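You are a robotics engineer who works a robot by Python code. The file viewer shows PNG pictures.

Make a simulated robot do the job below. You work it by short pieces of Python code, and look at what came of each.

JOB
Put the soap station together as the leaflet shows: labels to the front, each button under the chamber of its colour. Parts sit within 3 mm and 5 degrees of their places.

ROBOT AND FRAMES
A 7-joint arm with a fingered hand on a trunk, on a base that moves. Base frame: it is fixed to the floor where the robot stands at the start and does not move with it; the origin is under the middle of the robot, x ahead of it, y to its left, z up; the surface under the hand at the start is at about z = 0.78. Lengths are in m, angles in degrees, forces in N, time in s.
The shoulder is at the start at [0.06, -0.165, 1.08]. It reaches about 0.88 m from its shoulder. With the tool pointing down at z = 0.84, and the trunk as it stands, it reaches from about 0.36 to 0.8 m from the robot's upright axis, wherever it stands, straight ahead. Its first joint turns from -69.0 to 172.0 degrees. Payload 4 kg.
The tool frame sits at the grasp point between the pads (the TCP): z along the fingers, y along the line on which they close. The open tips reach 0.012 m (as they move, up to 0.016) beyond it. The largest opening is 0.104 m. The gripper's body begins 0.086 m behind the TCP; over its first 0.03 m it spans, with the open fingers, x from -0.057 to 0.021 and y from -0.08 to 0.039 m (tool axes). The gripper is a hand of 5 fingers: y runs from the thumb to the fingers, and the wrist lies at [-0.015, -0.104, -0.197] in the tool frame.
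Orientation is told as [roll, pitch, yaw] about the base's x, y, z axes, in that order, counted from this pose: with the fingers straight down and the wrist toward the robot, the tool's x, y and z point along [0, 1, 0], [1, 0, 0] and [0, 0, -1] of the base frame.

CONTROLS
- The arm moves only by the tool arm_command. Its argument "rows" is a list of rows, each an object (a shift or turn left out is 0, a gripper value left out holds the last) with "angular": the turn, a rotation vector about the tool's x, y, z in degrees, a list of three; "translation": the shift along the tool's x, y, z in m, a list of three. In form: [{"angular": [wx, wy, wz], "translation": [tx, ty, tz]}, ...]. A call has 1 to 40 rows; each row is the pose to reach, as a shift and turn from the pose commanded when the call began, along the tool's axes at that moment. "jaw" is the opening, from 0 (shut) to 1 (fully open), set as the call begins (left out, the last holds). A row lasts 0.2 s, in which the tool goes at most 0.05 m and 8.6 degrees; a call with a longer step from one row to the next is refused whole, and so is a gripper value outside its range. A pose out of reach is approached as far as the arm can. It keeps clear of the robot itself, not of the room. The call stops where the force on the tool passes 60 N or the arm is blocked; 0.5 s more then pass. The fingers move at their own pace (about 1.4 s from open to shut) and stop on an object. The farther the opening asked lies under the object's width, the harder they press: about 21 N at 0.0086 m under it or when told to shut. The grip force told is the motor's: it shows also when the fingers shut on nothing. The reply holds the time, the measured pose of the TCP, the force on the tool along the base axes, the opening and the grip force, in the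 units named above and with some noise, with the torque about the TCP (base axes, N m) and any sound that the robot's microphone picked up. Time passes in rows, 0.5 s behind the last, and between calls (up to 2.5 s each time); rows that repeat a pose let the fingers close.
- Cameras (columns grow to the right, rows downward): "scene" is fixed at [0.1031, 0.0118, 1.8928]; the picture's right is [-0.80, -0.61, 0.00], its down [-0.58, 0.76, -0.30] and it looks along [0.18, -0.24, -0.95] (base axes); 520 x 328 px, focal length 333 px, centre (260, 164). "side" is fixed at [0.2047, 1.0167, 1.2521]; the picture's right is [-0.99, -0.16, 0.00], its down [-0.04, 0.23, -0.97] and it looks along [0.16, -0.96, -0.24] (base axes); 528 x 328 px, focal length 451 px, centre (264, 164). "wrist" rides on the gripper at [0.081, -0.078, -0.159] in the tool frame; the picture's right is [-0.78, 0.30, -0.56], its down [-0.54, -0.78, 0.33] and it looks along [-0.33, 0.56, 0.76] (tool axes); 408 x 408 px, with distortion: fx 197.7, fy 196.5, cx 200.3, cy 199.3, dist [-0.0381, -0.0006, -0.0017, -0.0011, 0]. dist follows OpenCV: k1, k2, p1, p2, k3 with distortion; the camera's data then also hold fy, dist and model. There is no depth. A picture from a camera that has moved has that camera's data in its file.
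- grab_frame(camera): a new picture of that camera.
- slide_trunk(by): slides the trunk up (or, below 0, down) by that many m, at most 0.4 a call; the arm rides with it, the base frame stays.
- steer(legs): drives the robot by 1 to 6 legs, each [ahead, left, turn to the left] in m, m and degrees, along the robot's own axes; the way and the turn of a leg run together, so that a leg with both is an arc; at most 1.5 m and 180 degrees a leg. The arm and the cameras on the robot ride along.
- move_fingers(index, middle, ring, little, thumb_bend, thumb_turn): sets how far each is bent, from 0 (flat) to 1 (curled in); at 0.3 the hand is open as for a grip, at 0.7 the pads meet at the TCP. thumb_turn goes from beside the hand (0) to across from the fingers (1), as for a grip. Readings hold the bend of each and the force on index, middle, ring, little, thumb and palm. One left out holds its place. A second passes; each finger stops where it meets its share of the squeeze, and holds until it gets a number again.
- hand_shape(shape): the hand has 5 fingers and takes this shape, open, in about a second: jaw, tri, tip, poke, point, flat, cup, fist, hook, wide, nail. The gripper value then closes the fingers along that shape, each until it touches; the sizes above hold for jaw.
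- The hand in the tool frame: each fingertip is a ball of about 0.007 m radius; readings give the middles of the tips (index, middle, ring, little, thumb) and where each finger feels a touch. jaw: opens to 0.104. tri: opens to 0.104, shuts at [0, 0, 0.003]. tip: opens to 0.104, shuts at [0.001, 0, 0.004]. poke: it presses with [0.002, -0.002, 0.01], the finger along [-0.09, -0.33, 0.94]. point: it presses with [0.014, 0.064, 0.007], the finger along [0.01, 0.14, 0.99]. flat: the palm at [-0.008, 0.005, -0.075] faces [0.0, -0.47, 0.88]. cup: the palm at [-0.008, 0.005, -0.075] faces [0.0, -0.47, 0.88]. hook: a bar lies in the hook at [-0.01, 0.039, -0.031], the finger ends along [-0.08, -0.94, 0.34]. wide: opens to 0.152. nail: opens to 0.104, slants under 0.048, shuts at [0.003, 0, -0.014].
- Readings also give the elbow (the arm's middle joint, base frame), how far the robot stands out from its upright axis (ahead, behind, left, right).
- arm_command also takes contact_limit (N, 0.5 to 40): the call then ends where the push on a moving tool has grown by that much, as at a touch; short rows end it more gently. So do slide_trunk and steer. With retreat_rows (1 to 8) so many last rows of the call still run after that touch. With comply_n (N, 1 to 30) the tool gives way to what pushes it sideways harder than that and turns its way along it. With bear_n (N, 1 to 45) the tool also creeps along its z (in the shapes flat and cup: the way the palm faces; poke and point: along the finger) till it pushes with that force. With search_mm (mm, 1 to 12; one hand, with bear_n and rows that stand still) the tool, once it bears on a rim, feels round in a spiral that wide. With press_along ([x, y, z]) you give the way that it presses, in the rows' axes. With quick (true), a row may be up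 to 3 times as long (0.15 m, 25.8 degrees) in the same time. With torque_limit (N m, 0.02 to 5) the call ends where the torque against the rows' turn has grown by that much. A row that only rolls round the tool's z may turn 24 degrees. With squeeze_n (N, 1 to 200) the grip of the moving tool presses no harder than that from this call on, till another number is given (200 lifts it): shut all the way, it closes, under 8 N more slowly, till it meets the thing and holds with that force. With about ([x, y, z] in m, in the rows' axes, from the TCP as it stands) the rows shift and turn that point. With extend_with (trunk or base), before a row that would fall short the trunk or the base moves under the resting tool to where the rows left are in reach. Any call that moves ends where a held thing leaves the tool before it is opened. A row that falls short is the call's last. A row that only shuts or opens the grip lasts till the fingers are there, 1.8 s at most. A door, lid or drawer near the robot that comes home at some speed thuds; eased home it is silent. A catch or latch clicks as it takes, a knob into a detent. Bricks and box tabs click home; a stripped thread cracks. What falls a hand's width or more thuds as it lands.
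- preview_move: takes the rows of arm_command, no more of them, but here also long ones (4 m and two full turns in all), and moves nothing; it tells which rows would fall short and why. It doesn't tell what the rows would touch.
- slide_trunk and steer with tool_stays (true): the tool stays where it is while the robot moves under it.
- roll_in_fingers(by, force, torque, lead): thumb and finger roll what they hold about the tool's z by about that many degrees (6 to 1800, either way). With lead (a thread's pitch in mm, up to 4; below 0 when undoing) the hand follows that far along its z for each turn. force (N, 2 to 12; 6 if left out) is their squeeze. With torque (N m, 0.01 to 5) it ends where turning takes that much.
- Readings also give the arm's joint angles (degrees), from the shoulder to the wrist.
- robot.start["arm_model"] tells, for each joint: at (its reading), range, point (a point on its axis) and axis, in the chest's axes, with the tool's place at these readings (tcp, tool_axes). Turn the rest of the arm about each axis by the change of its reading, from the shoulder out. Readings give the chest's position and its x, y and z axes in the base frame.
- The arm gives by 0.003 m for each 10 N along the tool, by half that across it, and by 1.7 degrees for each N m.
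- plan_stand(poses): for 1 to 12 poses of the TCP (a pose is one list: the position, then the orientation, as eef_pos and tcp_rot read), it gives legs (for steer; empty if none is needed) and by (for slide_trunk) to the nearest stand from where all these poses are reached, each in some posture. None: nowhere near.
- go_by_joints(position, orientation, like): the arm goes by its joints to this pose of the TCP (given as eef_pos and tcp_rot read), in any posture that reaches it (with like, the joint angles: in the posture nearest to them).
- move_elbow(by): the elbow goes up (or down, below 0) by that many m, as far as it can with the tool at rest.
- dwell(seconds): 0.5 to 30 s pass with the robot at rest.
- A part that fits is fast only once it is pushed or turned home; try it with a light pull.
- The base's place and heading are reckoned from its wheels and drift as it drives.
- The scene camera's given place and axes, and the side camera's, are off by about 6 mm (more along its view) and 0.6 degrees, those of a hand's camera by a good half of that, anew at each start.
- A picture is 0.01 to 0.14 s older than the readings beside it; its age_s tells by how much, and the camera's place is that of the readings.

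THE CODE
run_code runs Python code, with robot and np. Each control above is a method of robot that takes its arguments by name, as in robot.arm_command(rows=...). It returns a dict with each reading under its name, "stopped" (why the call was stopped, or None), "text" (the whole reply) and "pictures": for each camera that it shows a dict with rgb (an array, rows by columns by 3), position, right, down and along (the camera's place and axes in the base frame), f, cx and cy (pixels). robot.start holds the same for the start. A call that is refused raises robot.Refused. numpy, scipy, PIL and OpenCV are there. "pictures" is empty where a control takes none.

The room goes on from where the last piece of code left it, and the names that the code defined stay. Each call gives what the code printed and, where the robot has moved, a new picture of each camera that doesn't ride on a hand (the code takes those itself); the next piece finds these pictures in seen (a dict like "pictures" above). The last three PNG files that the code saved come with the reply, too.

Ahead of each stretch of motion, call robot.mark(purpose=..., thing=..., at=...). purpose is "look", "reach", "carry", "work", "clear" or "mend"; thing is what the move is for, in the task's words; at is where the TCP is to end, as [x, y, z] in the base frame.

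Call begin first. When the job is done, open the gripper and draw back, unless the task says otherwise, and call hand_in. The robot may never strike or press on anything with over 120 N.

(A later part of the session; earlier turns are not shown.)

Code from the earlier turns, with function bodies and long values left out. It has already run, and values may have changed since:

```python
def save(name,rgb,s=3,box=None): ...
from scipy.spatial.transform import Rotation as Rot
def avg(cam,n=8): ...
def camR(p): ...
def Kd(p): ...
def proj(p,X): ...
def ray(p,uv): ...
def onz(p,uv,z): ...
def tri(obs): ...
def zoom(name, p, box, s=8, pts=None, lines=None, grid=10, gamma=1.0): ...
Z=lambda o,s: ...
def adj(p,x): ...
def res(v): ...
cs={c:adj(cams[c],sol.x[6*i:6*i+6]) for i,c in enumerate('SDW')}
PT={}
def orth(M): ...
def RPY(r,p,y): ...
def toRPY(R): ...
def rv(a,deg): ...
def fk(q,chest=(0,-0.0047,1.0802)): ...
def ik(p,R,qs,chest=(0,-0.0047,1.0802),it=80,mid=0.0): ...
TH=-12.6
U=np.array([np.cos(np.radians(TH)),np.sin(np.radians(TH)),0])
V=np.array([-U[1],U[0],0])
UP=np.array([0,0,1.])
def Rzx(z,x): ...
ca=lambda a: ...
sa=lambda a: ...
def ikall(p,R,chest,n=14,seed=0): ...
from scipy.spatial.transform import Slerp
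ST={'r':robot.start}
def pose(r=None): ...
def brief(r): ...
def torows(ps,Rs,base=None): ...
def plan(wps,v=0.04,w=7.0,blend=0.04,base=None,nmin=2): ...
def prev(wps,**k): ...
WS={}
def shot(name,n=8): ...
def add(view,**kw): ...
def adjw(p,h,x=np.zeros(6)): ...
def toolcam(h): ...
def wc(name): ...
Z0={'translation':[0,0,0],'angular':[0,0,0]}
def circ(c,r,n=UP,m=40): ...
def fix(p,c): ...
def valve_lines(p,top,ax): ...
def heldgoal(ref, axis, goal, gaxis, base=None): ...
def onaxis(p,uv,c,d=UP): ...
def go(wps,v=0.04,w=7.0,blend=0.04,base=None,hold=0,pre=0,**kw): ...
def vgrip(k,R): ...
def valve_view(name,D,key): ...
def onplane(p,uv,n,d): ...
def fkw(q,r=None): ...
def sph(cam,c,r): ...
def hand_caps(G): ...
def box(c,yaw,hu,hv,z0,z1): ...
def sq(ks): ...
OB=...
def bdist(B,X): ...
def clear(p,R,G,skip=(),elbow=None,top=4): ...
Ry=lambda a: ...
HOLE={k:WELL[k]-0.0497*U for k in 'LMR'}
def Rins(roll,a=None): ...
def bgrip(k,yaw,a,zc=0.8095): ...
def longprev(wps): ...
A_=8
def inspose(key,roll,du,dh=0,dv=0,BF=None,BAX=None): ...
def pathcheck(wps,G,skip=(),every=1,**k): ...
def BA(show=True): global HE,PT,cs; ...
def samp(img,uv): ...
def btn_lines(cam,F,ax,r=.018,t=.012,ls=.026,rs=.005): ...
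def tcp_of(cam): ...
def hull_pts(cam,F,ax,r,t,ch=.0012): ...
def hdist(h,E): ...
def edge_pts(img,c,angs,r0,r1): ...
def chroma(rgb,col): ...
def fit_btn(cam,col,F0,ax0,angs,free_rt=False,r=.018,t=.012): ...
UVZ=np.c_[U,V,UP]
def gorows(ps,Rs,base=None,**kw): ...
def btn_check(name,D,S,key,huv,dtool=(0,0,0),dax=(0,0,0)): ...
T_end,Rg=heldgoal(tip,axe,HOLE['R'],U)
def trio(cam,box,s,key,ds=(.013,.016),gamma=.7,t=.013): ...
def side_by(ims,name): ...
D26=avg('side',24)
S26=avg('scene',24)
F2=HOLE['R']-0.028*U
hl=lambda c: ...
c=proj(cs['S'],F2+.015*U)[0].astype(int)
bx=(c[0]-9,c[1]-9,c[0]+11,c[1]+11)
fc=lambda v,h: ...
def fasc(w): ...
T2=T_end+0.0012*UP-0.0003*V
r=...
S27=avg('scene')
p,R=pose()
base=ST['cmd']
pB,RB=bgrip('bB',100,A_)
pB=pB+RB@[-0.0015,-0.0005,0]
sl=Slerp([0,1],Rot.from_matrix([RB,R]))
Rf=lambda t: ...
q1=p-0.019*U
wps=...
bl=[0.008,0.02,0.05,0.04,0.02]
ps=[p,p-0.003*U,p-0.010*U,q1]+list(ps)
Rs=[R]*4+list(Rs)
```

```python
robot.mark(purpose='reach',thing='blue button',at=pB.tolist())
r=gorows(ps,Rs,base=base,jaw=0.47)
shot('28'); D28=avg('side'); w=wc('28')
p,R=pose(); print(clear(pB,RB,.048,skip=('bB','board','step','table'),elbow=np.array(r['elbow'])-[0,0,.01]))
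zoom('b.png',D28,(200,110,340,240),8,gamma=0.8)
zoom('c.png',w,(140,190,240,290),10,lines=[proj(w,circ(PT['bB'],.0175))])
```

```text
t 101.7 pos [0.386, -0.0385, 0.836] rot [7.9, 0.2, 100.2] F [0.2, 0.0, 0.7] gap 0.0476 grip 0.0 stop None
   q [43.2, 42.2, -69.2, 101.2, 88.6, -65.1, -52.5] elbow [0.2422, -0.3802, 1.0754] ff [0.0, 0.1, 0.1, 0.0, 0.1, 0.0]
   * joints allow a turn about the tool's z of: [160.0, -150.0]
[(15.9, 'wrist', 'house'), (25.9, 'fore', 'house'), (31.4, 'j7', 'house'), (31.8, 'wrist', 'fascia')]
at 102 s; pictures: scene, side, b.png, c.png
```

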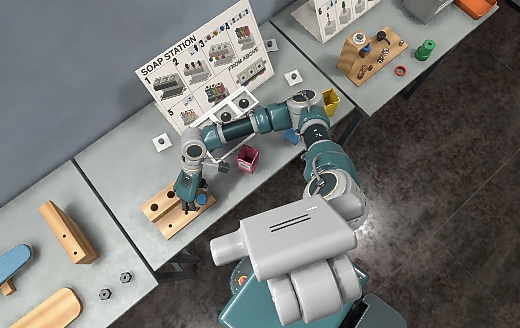

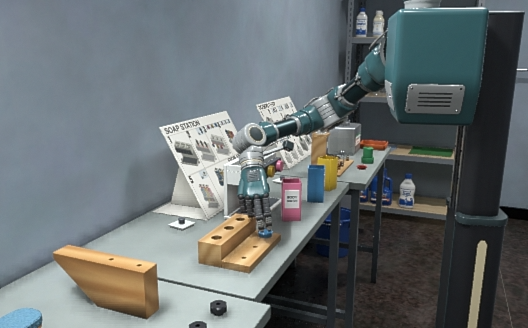

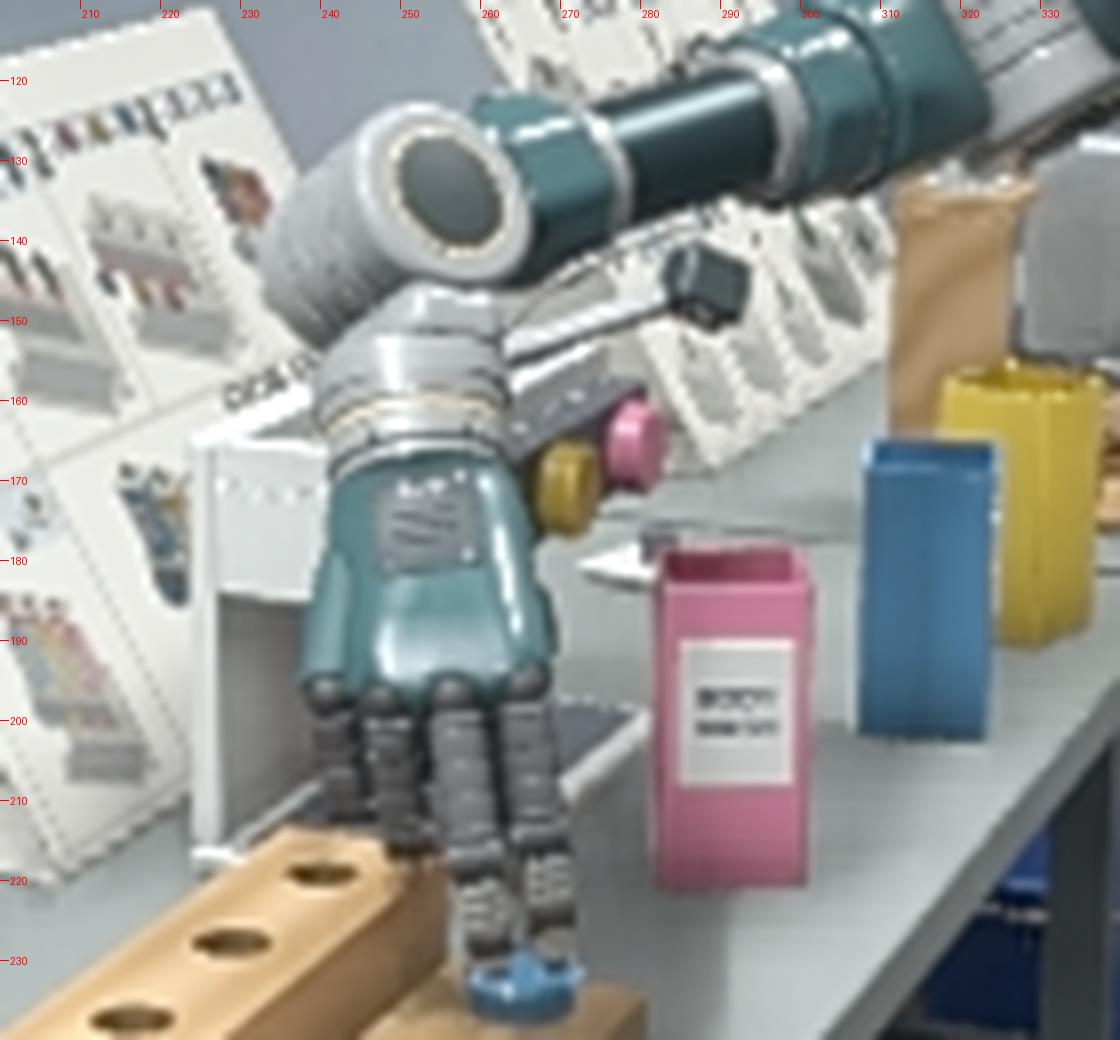

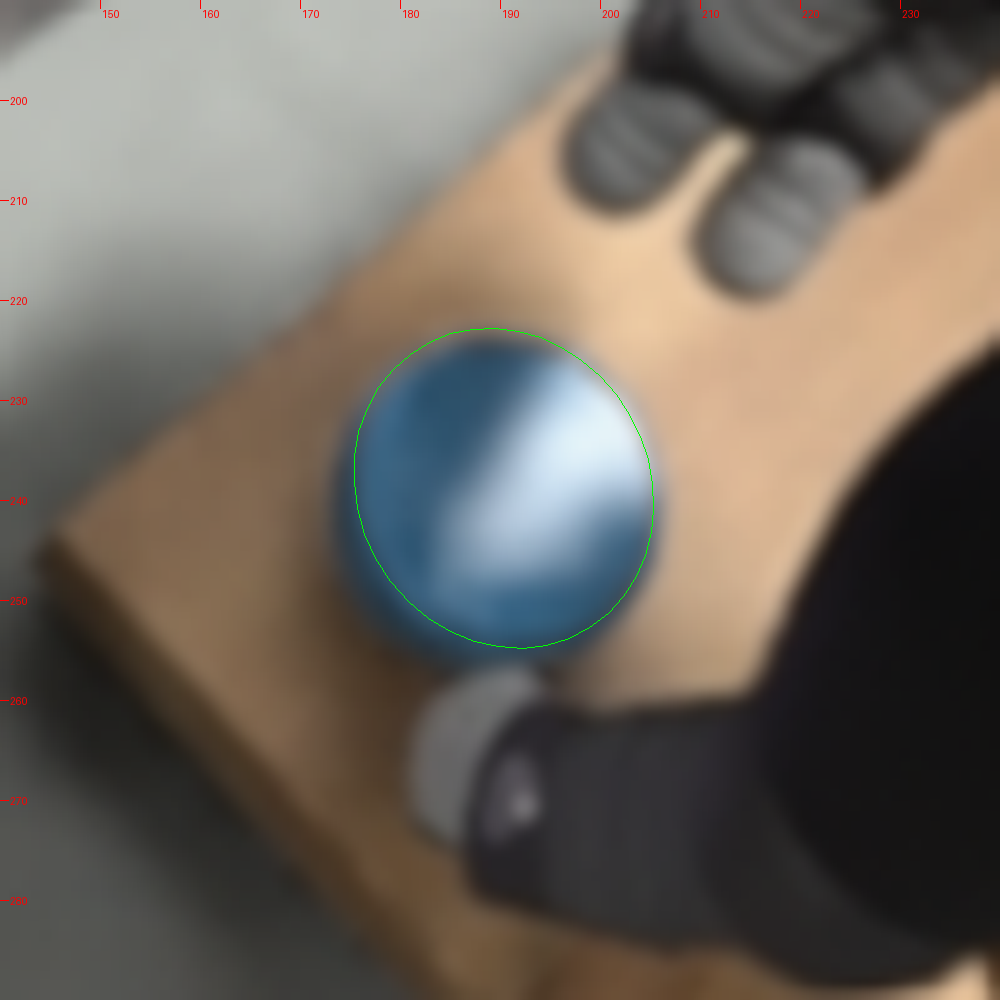

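```python
g=pB+RB@[0.0003,0,0]; g[2]=0.8123
r=go([(g+[0,0,0.012],RB),(g,RB)],v=0.007,blend=0.004)
r=brief(robot.arm_command(rows=[Z0],jaw=0.2,squeeze_n=16)); print(r['fingertips'])
assert min(r['finger forces'][i] for i in (0,1,4))>2
shot('29')
p,R=pose(); BF=np.array([-0.0006,0.0003,-0.0009]); BAX=R.T@(-UP)
ph,Rh=inspose('L',-10,-0.046,0.018)
sl=Slerp([0,1],Rot.from_matrix([R,Rh])); Rf=lambda t:sl([t]).as_matrix()[0]
wps=[(p+[0,0,0.055],R),([0.387,-0.06,0.905],Rf(0.5)),([0.387,-0.13,0.937],Rf(0.92)),(ph,Rh)]
bl=[0.02,0.04,0.04]
OB.pop('bB',None)
pathcheck(wps,0.036,blend=bl,v=0.026,w=6.5,every=2)
r=prev(wps,blend=bl,v=0.026,w=6.5)
for du in (-.033,-.014): print(clear(*inspose('L',-10,du),.036,skip=('fascia',)))
```

```text
t 103.1 pos [0.3873, -0.039, 0.8144] rot [8.2, -0.2, 100.0] F [0.6, 0.6, 1.0] gap 0.0476 grip 0.0 stop None
   q [41.4, 41.2, -69.5, 98.1, 88.4, -63.5, -55.2] elbow [0.2423, -0.3731, 1.0656] ff [0.1, 0.1, 0.0, 0.0, 0.0, 0.0]
   * joints allow a turn about the tool's z of: [140.0, -150.0]
t 104.4 pos [0.3875, -0.0388, 0.8141] rot [8.2, -0.2, 100.0] F [-0.6, 0.4, 0.4] gap 0.0287 grip 16.3 stop None
   q [41.3, 41.2, -69.5, 98.0, 88.4, -63.5, -55.3] elbow [0.2423, -0.3731, 1.0656] ff [7.8, 7.2, 0.0, 0.1, 14.0, 0.1]
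   * mean force: [0.11, 0.04, 0.23]
   * touch: [[0.0071, 0.0182, 0.0044], [-0.0069, 0.0179, 0.0038], -, -, [0.0011, -0.0166, 0.0029]]
   * joints allow a turn about the tool's z of: [140.0, -150.0]
[[0.0084, 0.0222, 0.0038], [-0.0086, 0.0224, 0.004], [-0.0247, -0.0071, -0.0614], [-0.0359, -0.0083, -0.0669], [-0.0003, -0.0228, 0.0025]]
0 [ 0.388 -0.039  0.824] [ 41.  41. -68.  99.  89. -65. -55.] 0.0 [ 0.24 -0.38  1.07] [(11.0, 'th2', 'step'), (12.0, 'th1', 'step')]
2 [ 0.387 -0.041  0.868] [ 43.  44. -65. 104.  90. -68. -51.] 0.0 [ 0.24 -0.39  1.08] [(28.1, 'th1', 'step'), (37.0, 'mid1', 'step')]
4 [ 0.387 -0.045  0.879] [ 42.  48. -65. 115.  76. -62. -45.] 0.0 [ 0.23 -0.41  1.09] [(37.8, 'th1', 'step'), (42.5, 'mid1', 'step')]
6 [ 0.387 -0.051  0.889] [ 38.  52. -65. 125.  60. -57. -38.] 0.0 [ 0.21 -0.42  1.1 ] [(47.5, 'th1', 'step'), (49.2, 'mid1', 'step')]
8 [ 0.387 -0.059  0.899] [ 32.  55. -64. 132.  41. -54. -32.] 0.0 [ 0.18 -0.43  1.1 ] [(56.8, 'mid1', 'step'), (57.9, 'th1', 'step')]
10 [ 0.387 -0.073  0.909] [ 24.  58. -62. 138.  20. -51. -28.] 0.0 [ 0.15 -0.44  1.09] [(61.0, 'idx1', 'step'), (65.6, 'mid1', 'step')]
12 [ 0.387 -0.093  0.92 ] [ 12.  61. -59. 140.  -3. -47. -22.] 0.0 [ 0.11 -0.45  1.1 ] [(61.0, 'th1', 'fascia'), (65.7, 'idx1', 'step')]
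14 [ 0.387 -0.115  0.929] [ -1.  64. -54. 139. -29. -41. -12.] 0.0 [ 0.07 -0.46  1.1 ] [(49.2, 'th1', 'fascia'), (62.3, 'th1', 'house')]
16 [ 0.387 -0.148  0.934] [-12.  67. -48. 136. -55. -38.   5.] 0.0 [ 0.04 -0.47  1.12] [(42.4, 'th1', 'fascia'), (43.8, 'th2', 'pink')]
18 [ 0.386 -0.184  0.929] [-15.  72. -47. 132. -72. -39.  22.] 0.0 [ 0.04 -0.48  1.15] [(30.3, 'th3', 'pink'), (32.3, 'th1', 'pink')]
19 [ 0.386 -0.191  0.928] [-15.  73. -48. 131. -75. -40.  25.] 0.0 [ 0.04 -0.48  1.15] [(28.5, 'th3', 'pink'), (30.4, 'th1', 'btnM')]
20 every row is in reach
fingertips at the last pose, as now bent (base frame): [[0.39, -0.172, 0.914], [0.394, -0.169, 0.932], [0.327, -0.179, 0.962], [0.324, -0.178, 0.973], [0.382, -0.213, 0.931]]
[(10.5, 'th3', 'pink'), (13.9, 'th2', 'pink'), (15.8, 'th1', 'pink'), (23.0, 'th1', 'btnM')]
[(10.5, 'th3', 'pink'), (14.9, 'mid1', 'house'), (14.9, 'th2', 'btnM'), (15.2, 'th2', 'pink')]
at 104 s; pictures: scene, side
```

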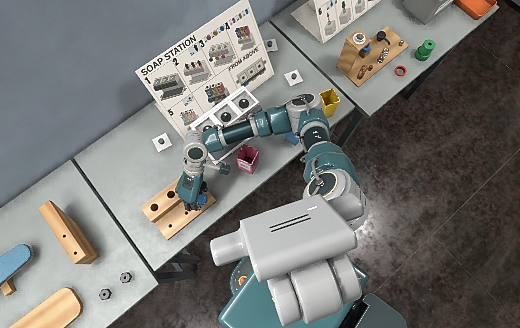

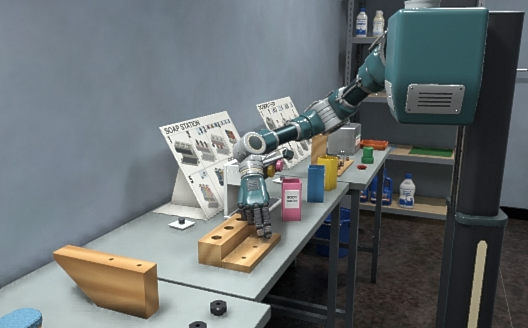

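```python
BF=np.array([-0.0008,0.0012,0.0008])
ph,Rh=inspose('L',-10,-0.046,0.018); wps[-1]=(ph,Rh)
robot.mark(purpose='carry',thing='blue button',at=inspose('L',-10,-0.014)[0].tolist())
r=go(wps,blend=bl,v=0.026,w=6.5); print(r['fingertips'])
shot('30',12); D30=avg('side',16); S30=avg('scene',16); w=wc('30')
zoom('a.png',w,(130,180,250,380),7,gamma=0.6,pts=proj(w,list(HOLE.values())+[PT['fTL'],PT['fBL']]),lines=btn_lines(w,HOLE['M']-.016*U,U,.0175,.013,.013)[:2])
```

```text
t 109.0 pos [0.381, -0.1917, 0.9279] rot [-82.0, 9.8, 77.5] F [0.3, 0.3, 0.4] gap 0.0293 grip 16.3 stop None
   q [-9.6, 74.2, -55.0, 131.9, -75.0, -43.0, 24.8] elbow [0.0535, -0.4888, 1.1528] ff [8.1, 7.3, 0.0, 0.1, 14.5, 0.1]
   * touch: [[0.0085, 0.0183, 0.0042], [-0.0066, 0.0181, 0.0036], -, -, [0.0008, -0.0161, 0.0031]]
   * joints allow a turn about the tool's z of: [190.0, -110.0]
[[0.0084, 0.0222, 0.0038], [-0.0098, 0.0213, 0.0028], [-0.0248, -0.0049, -0.0644], [-0.0373, -0.0056, -0.0697], [0.0002, -0.0209, 0.0029]]
at 109 s; pictures: scene, side, a.png
```

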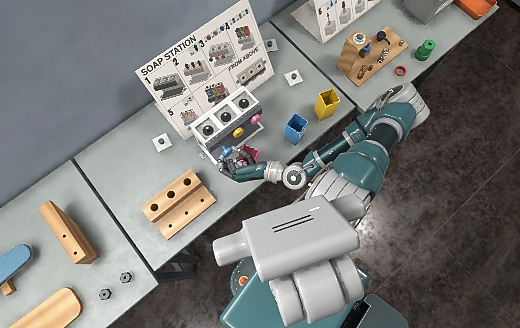

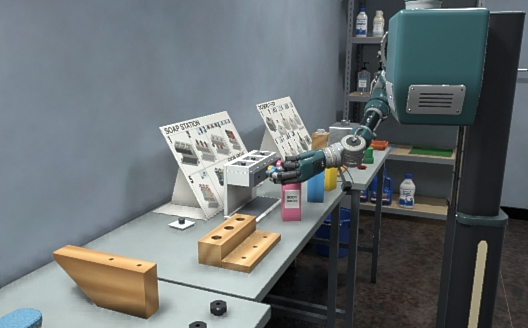

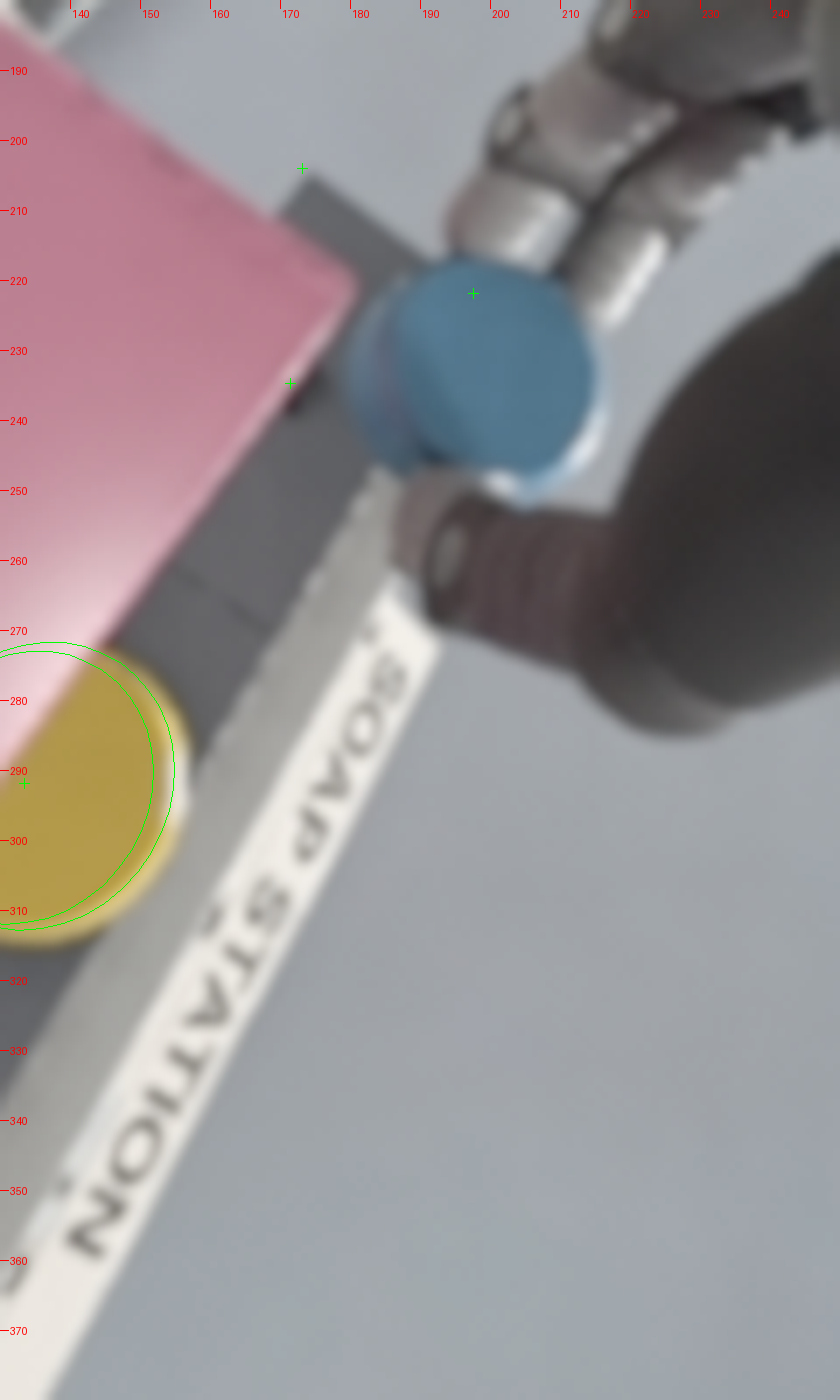

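```python
F1,ax1=btn_check('30',D30,S30,'L',(172.6,235.4),dtool=(0.0003,-0.0002,0))
```

```text
hole seen-model [0.     0.0001 0.0015]
face [-0.0495 -0.001   0.0168] axis [ 1.     -0.002   0.0036] tip [-0.0225 -0.001   0.0169]
at 109 s; pictures: a.png, b.png, c.png
```

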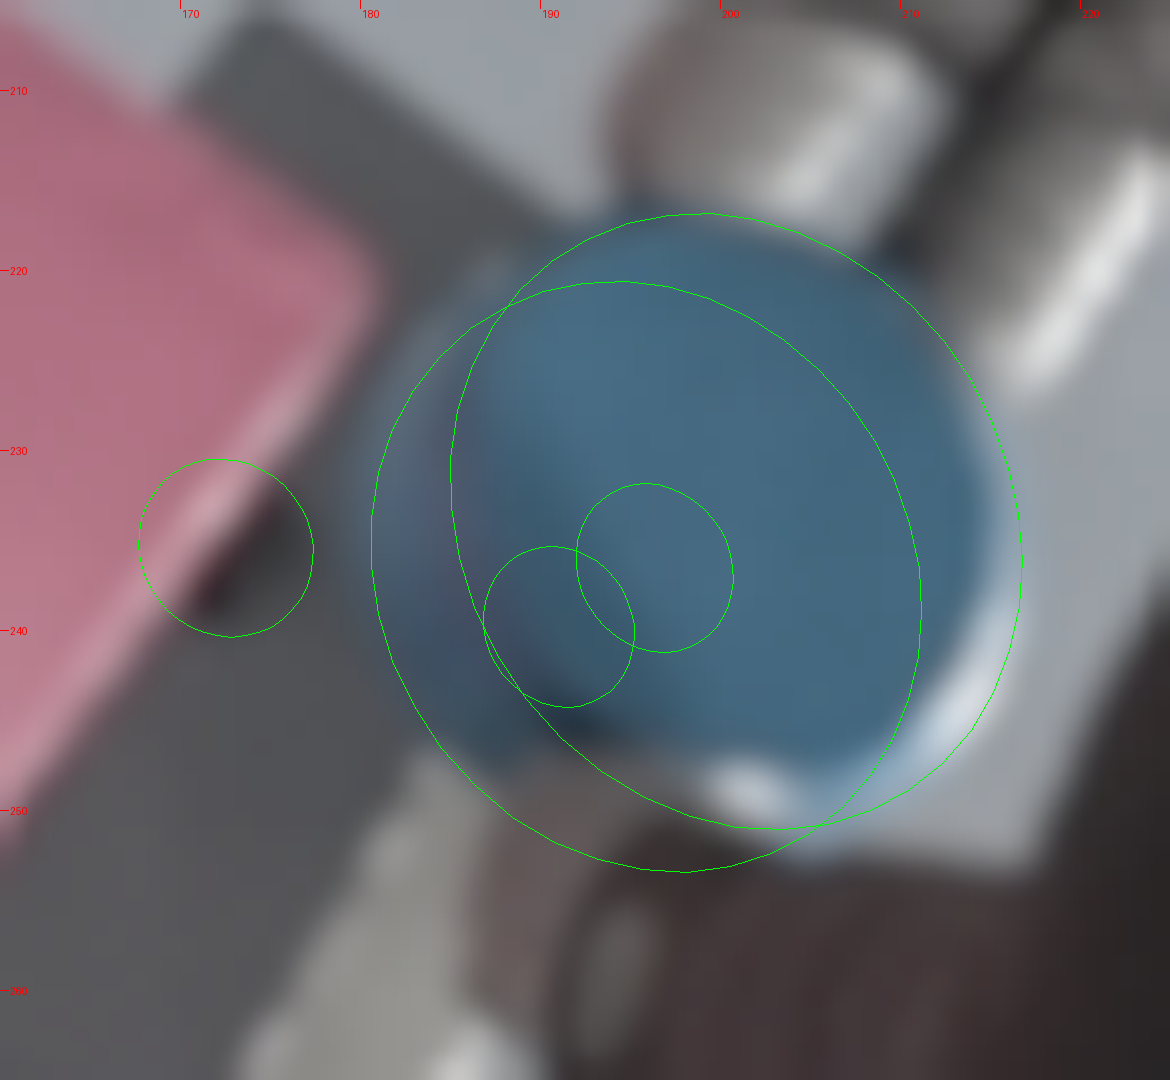

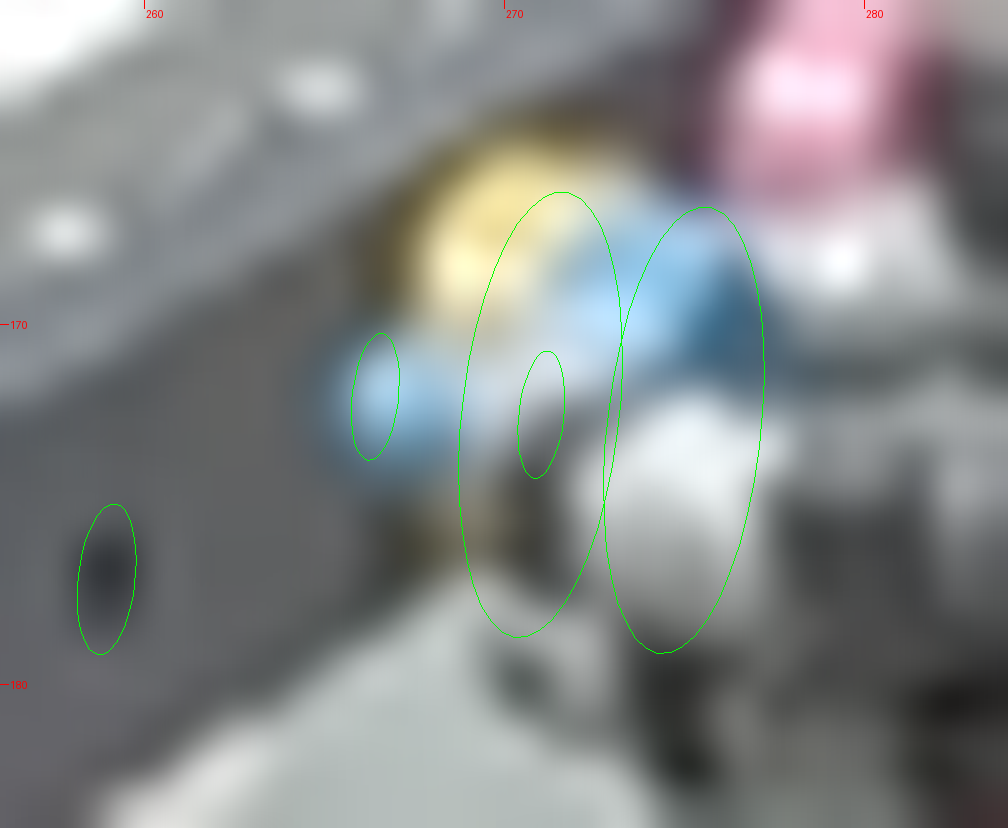

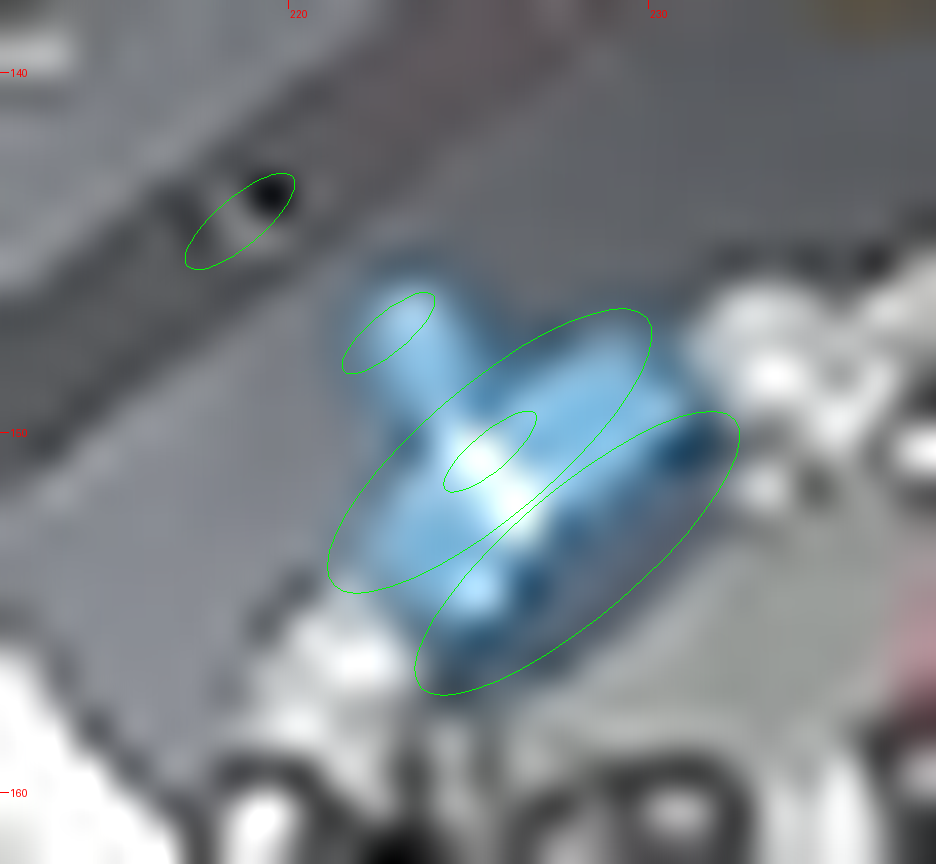

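```python
tip=HOLE['L']+UVZ@[-0.0228,-0.0016,0.0148]; axe=U-0.03*UP
T_end,Rg=heldgoal(tip,axe,HOLE['L'],U); print((T_end-pose()[0])@UVZ)
wps=[(T_end-0.012*U+0.002*UP,Rg),(T_end-0.005*U,Rg)]
r=go(wps,v=0.005,w=1,blend=0.003)
print((pose()[0]-T_end)@UVZ)
shot('31',12); D31=avg('side',20); S31=avg('scene',20)
p,R=pose(); F2=HOLE['L']-0.027*U+(p-T_end)
hl=lambda c:[proj(c,circ(HOLE['L'],.006,U))]
c=proj(cs['D'],F2+.018*U)[0].astype(int); bx=(c[0]-9,c[1]-9,c[0]+10,c[1]+10)
side_by([zoom(None,D31,bx,36,gamma=0.7),zoom(None,D31,bx,36,gamma=0.7,lines=btn_lines(cs['D'],F2,U,.0175,.013,.027)+hl(cs['D']))],'b.png')
c=proj(cs['S'],F2+.015*U)[0].astype(int); bx=(c[0]-9,c[1]-9,c[0]+11,c[1]+11)
side_by([zoom(None,S31,bx,36,gamma=0.8),zoom(None,S31,bx,36,gamma=0.8,lines=btn_lines(cs['S'],F2,U,.0175,.013,.027)+hl(cs['S']))],'c.png')
```

```text
[ 0.0227  0.0016 -0.0156]
t 110.5 pos [0.4005, -0.1939, 0.9123] rot [-83.6, 9.7, 77.2] F [-0.2, 0.2, -0.3] gap 0.0293 grip 16.0 stop None
   q [-6.5, 70.9, -56.2, 126.8, -77.8, -41.5, 27.1] elbow [0.0547, -0.4797, 1.1362] ff [8.2, 7.3, 0.0, 0.0, 14.5, 0.0]
   * touch: [[0.0082, 0.0182, 0.0041], [-0.0057, 0.0174, 0.0038], -, -, [0.0015, -0.0159, 0.0026]]
   * joints allow a turn about the tool's z of: [180.0, -160.0]
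[-0.0032  0.0005  0.    ]
at 111 s; pictures: scene, side, b.png, c.png
```

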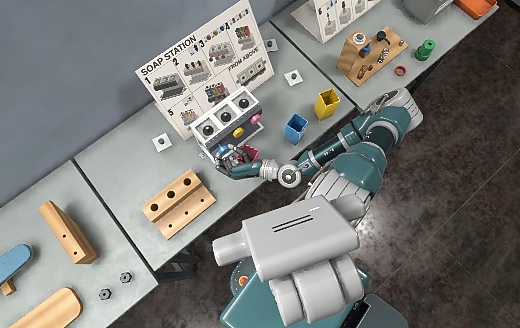

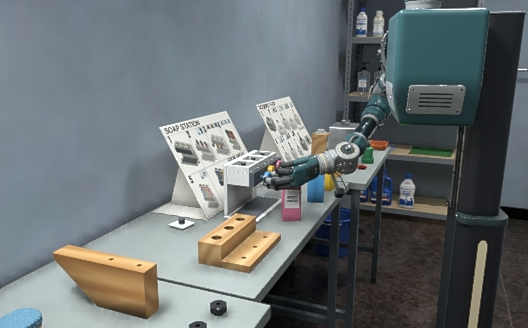

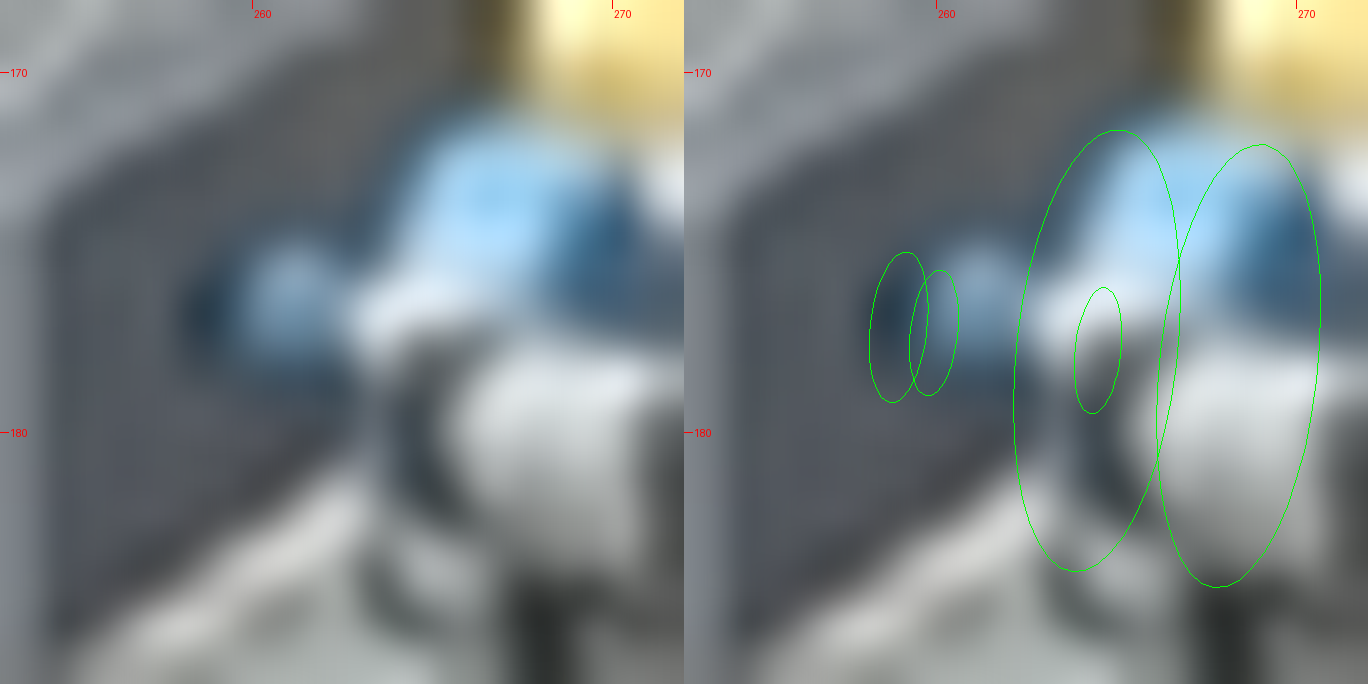

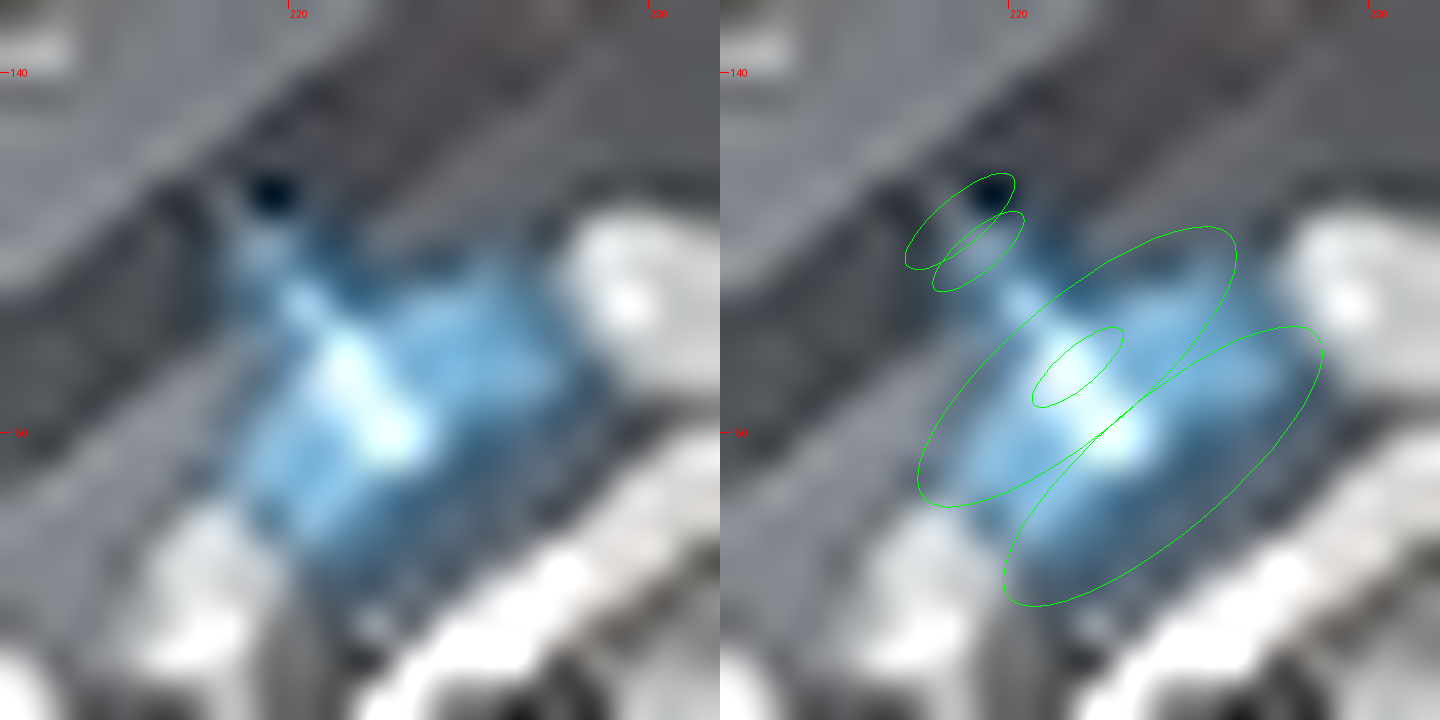

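```python
robot.mark(purpose='work',thing='blue button',at=(T_end+0.0135*U).tolist())
p,R=pose(); T2=T_end-0.0004*UP+0.0003*V
r=go([(T2-0.0015*U,R),(T2+0.007*U,R)],v=0.002,blend=0.001,contact_limit=7)
print((pose()[0]-T_end)@UVZ, np.array(r['ft_force'])@UVZ)
if (pose()[0]-T_end)@U>0.004:
    b0=ST['cmd'] if r['stopped'] is None else pose()
    r=go([(b0[0]+(0.0185-(b0[0]-T_end)@U)*U,R)],v=0.0018,base=b0,contact_limit=20)
    print((pose()[0]-T_end)@UVZ, np.array(r['ft_force'])@UVZ)
shot('32'); S32=avg('scene')
zoom('c.png',S32,(205,105,270,160),16,gamma=0.8,lines=sum([btn_lines(cs['S'],HOLE[k]-.016*U,U,.018,.013,.013)[:2] for k in 'LMR'],[]))
```

```text
t 112.3 pos [0.4074, -0.1953, 0.9123] rot [-83.5, 9.7, 77.3] F [-1.3, 2.4, -0.9] gap 0.0288 grip 16.4 stop None
   q [-5.5, 70.7, -55.7, 126.0, -77.0, -40.1, 27.4] elbow [0.0594, -0.4787, 1.1343] ff [7.8, 7.6, 0.0, 0.1, 13.5, 0.1]
   * touch: [[0.0081, 0.0183, 0.0046], [-0.0069, 0.0177, 0.0029], -, -, [0.0003, -0.0158, 0.003]]
   * joints allow a turn about the tool's z of: [180.0, -160.0]
[0.0038 0.0006 0.    ] [-1.7922  2.0586 -0.9   ]
at 112 s; pictures: scene, side, c.png
```

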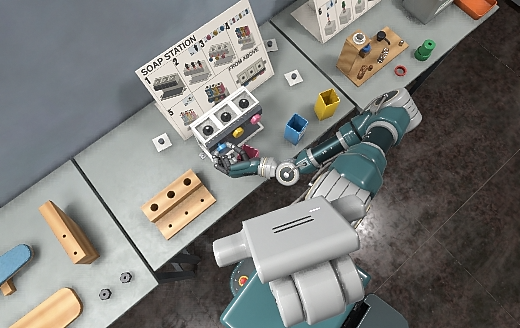

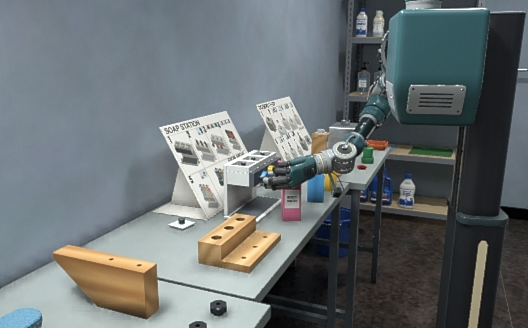

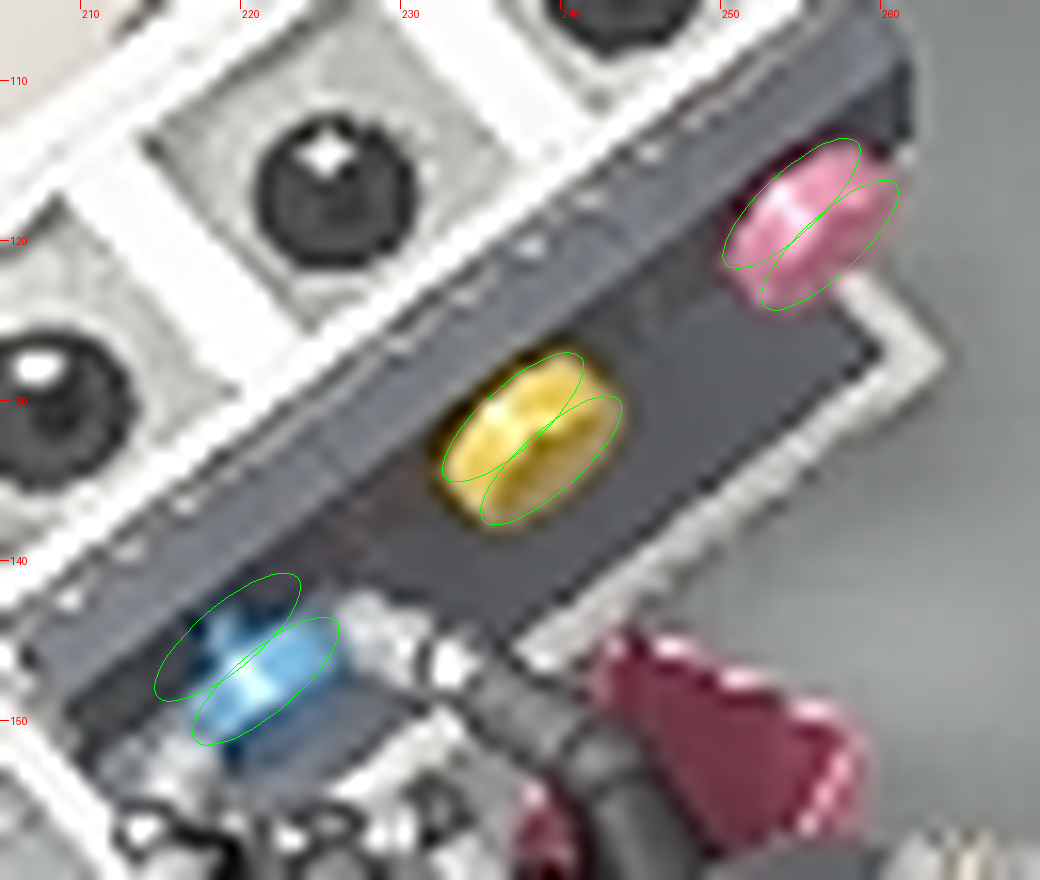

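```python
p,R=pose()
d=0.0135+0.0045-(p-T_end)@U
r=go([(p+0.003*U+0.0005*V,R),(p+d*U+0.0006*V,R)],v=0.0018,blend=0.001,contact_limit=20)
print((pose()[0]-T_end)@UVZ, np.array(r['ft_force'])@UVZ)
shot('32'); S32=avg('scene')
zoom('c.png',S32,(205,105,270,160),16,gamma=0.8,lines=sum([btn_lines(cs['S'],HOLE[k]-.016*U,U,.018,.013,.013)[:2] for k in 'LMR'],[]))
```

```text
t 114.5 pos [0.4163, -0.197, 0.9117] rot [-83.5, 9.7, 77.3] F [-9.9, 1.5, 0.8] gap 0.0295 grip 15.9 stop None
   q [-4.1, 70.1, -55.0, 125.0, -75.6, -38.4, 27.4] elbow [0.0622, -0.4797, 1.1313] ff [8.1, 7.7, 0.0, 0.0, 15.5, 0.0]
   * touch: [[0.0075, 0.0189, 0.0038], [-0.0065, 0.0171, 0.0029], -, -, [0.0011, -0.0168, 0.0034]]
   * joints allow a turn about the tool's z of: [180.0, -120.0]
   * heard: snap
[ 0.0129  0.0009 -0.0006] [-9.9888 -0.6957  0.8   ]
at 115 s; pictures: scene, side, c.png
```

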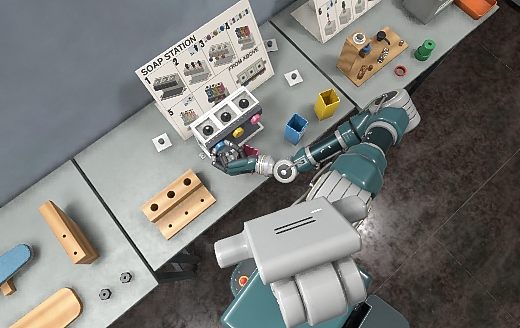

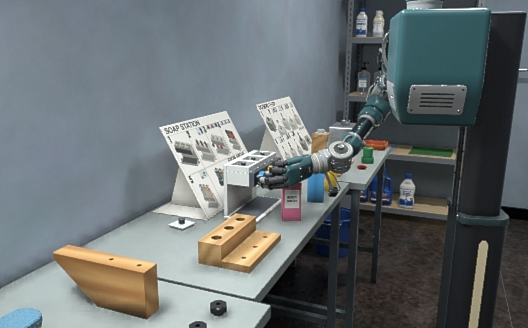

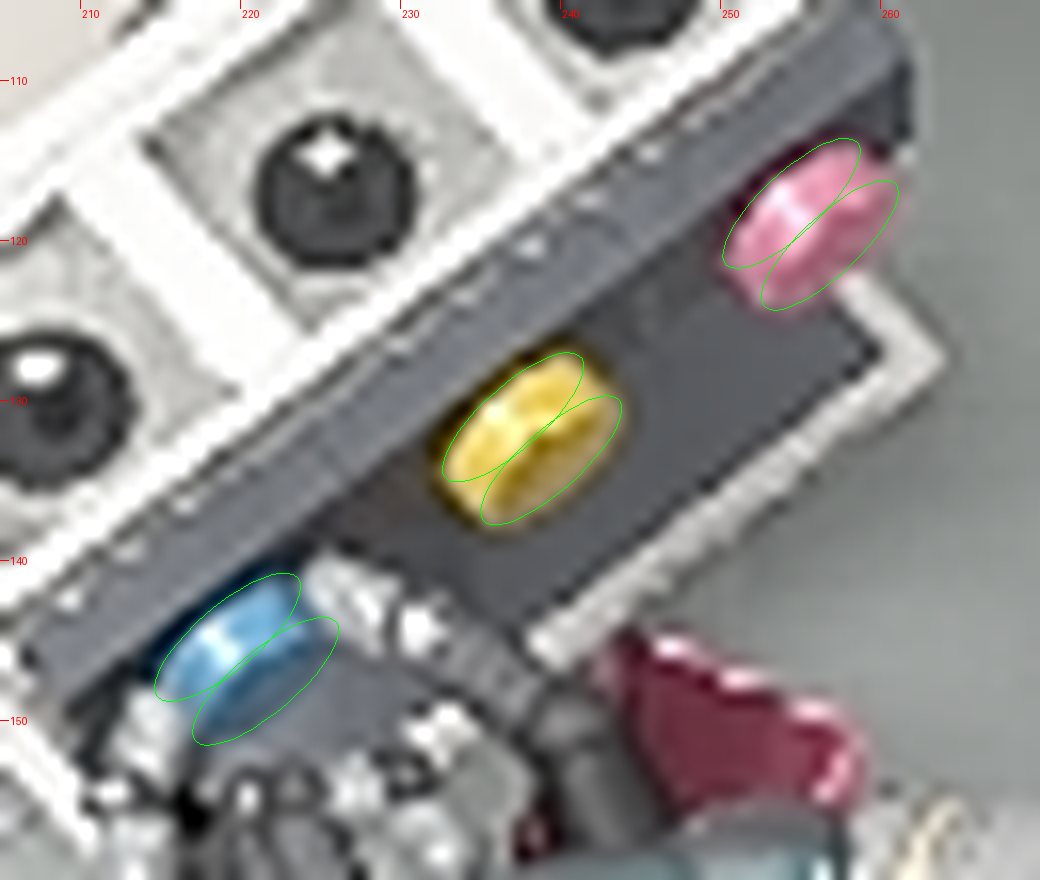

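```python
OB['btnL']=box(HOLE['L']-.008*U,TH,.008,.018,.893,.930)
cB,yB,sB=sq(['bl1','bl2','bl3','bl4']); cP,yP,sP=sq(['pk1','pk2','pk3','pk4']); print(cB,yB,sB,cP,yP,sP)
p,R=pose(); base=ST['cmd']; RB=RPY(0,0,yB); gB=np.r_[cB[:2],0.882]
sl=Slerp([0,1],Rot.from_matrix([R,RB])); Rf=lambda t:sl([t]).as_matrix()[0]
q1=p-0.019*U
wps=[(p-0.034*U+0.025*UP,R),([0.365,-0.27,0.96],Rf(0.15)),([0.32,-0.38,0.965],Rf(0.6)),(gB+[0,0,.075],RB),(gB+[0,0,.045],RB)]
bl=[0.012,0.04,0.04,0.02]
pathcheck([(q1,R)]+wps+[(gB,RB)],0.048,skip=('btnL',),blend=[.003]+bl+[.003],v=0.028,w=7,every=2)
ps,Rs=plan(wps,blend=bl,v=0.028,w=7,base=(q1,R))
ps=[p,p-0.003*U,p-0.010*U,q1]+list(ps); Rs=[R]*4+list(Rs)
print(len(ps),robot.preview_move(rows=torows(ps,Rs,base))['text'])
```

```text
[ 0.2775 -0.415   0.8959] 0.23050308918291762 0.053758463609665526 [ 0.3403 -0.2334  0.8954] 11.814793664092036 0.053367753503100974
0 [ 0.406 -0.195  0.912] [ -5.  71. -56. 126. -77. -40.  28.] 0.0 [ 0.06 -0.48  1.13] [(11.0, 'th3', 'pink'), (12.8, 'mid1', 'fascia')]
2 [ 0.38  -0.202  0.94 ] [ -7.  77. -57. 133. -75. -46.  29.] 0.0 [ 0.06 -0.49  1.17] [(26.5, 'th1', 'btnM'), (37.1, 'mid1', 'fascia')]
4 [ 0.368 -0.253  0.954] [ -8.  88. -58. 136. -74. -52.  46.] 0.0 [ 0.06 -0.5   1.24] [(28.9, 'idx1', 'btnM'), (34.8, 'th1', 'btnM')]
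6 [ 0.357 -0.289  0.96 ] [ -7.  96. -61. 138. -70. -56.  59.] 0.0 [ 0.07 -0.5   1.28] [(28.3, 'idx1', 'btnM'), (36.8, 'mid1', 'btnM')]
8 [ 0.346 -0.318  0.962] [ -3. 102. -65. 140. -63. -56.  72.] 0.0 [ 0.07 -0.5   1.32] [(34.0, 'idx1', 'btnM'), (38.8, 'idx1', 'btnR')]
10 [ 0.334 -0.347  0.963] [  1. 109. -68. 140. -58. -53.  87.] 0.0 [ 0.06 -0.49  1.36] [(35.7, 'idx1', 'btnR'), (40.9, 'mid1', 'btnR')]
12 [ 0.322 -0.37   0.964] [  6. 114. -71. 140. -52. -45.  99.] 0.0 [ 0.05 -0.48  1.39] [(38.8, 'idx1', 'btnR'), (42.6, 'mid1', 'btnR')]
14 [ 0.309 -0.387  0.963] [ 13. 118. -74. 139. -46. -36. 109.] 0.0 [ 0.03 -0.47  1.4 ] [(47.1, 'idx1', 'btnR'), (49.6, 'th1', 'blue')]
16 [ 0.296 -0.399  0.961] [ 20. 120. -76. 137. -36. -25. 113.] 0.0 [ 0.01 -0.47  1.41] [(48.8, 'th1', 'blue'), (58.4, 'idx1', 'blue')]
18 [ 0.285 -0.408  0.957] [ 23. 122. -76. 133. -22. -15. 112.] 0.0 [-0.   -0.46  1.41] [(47.9, 'th1', 'blue'), (51.6, 'idx1', 'blue')]
20 [ 0.278 -0.415  0.929] [ 26. 117. -81. 129. -13. -12. 107.] 0.0 [-0.   -0.48  1.39] [(21.0, 'th1', 'blue'), (21.1, 'idx1', 'blue')]
22 [ 0.278 -0.415  0.89 ] [ 33. 111. -89. 125. -15. -15. 104.] 0.0 [ 0.   -0.49  1.35] [(-3.2, 'th1', 'blue'), (-2.4, 'idx1', 'blue')]
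23 [ 0.278 -0.415  0.882] [ 35. 110. -92. 124. -15. -15. 104.] 0.0 [ 0.   -0.49  1.34] [(-3.2, 'th1', 'blue'), (-2.4, 'idx1', 'blue')]
26 every row is in reach
fingertips at the last pose, as now bent (base frame): [[0.301, -0.406, 0.923], [0.3, -0.424, 0.924], [0.275, -0.44, 0.993], [0.273, -0.452, 0.998], [0.258, -0.415, 0.924]]
at 115 s; pictures: scene, side
```

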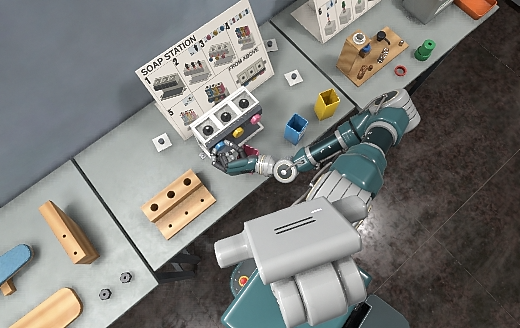

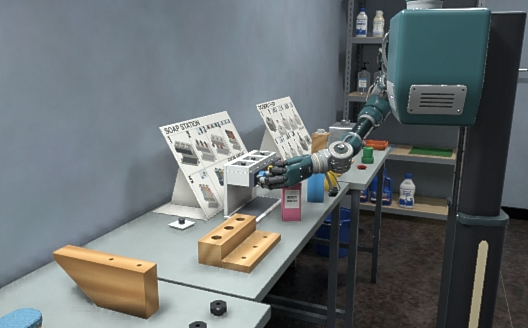

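```python
RS=RPY(0,0,TH); SW=np.mean([PT['wL'],PT['wM'],PT['wR']],0); WELL={'L':SW+0.072*V,'M':SW.copy(),'R':SW-0.072*V}; print(WELL)
ext=[(gB,RB),(gB+[0,0,.06],RB),([0.31,-0.42,1.02],RB),([0.38,-0.38,1.07],RPY(0,0,-5)),([0.45,-0.28,1.075],RS),(np.r_[WELL['L'][:2],1.07],RS),(np.r_[WELL['L'][:2],1.025],RS)]
print(robot.preview_move(rows=torows(ps+[np.array(a) for a,_ in ext],Rs+[b for _,b in ext],base))['text'])
```

```text
{'L': array([ 0.4779, -0.2105,  0.9269]), 'M': array([ 0.4622, -0.2808,  0.9269]), 'R': array([ 0.4465, -0.351 ,  0.9269])}
every row is in reach
fingertips at the last pose, as now bent (base frame): [[0.503, -0.207, 1.021], [0.498, -0.224, 1.022], [0.47, -0.234, 1.091], [0.465, -0.245, 1.095], [0.459, -0.206, 1.022]]
at 115 s; pictures: scene, side
```

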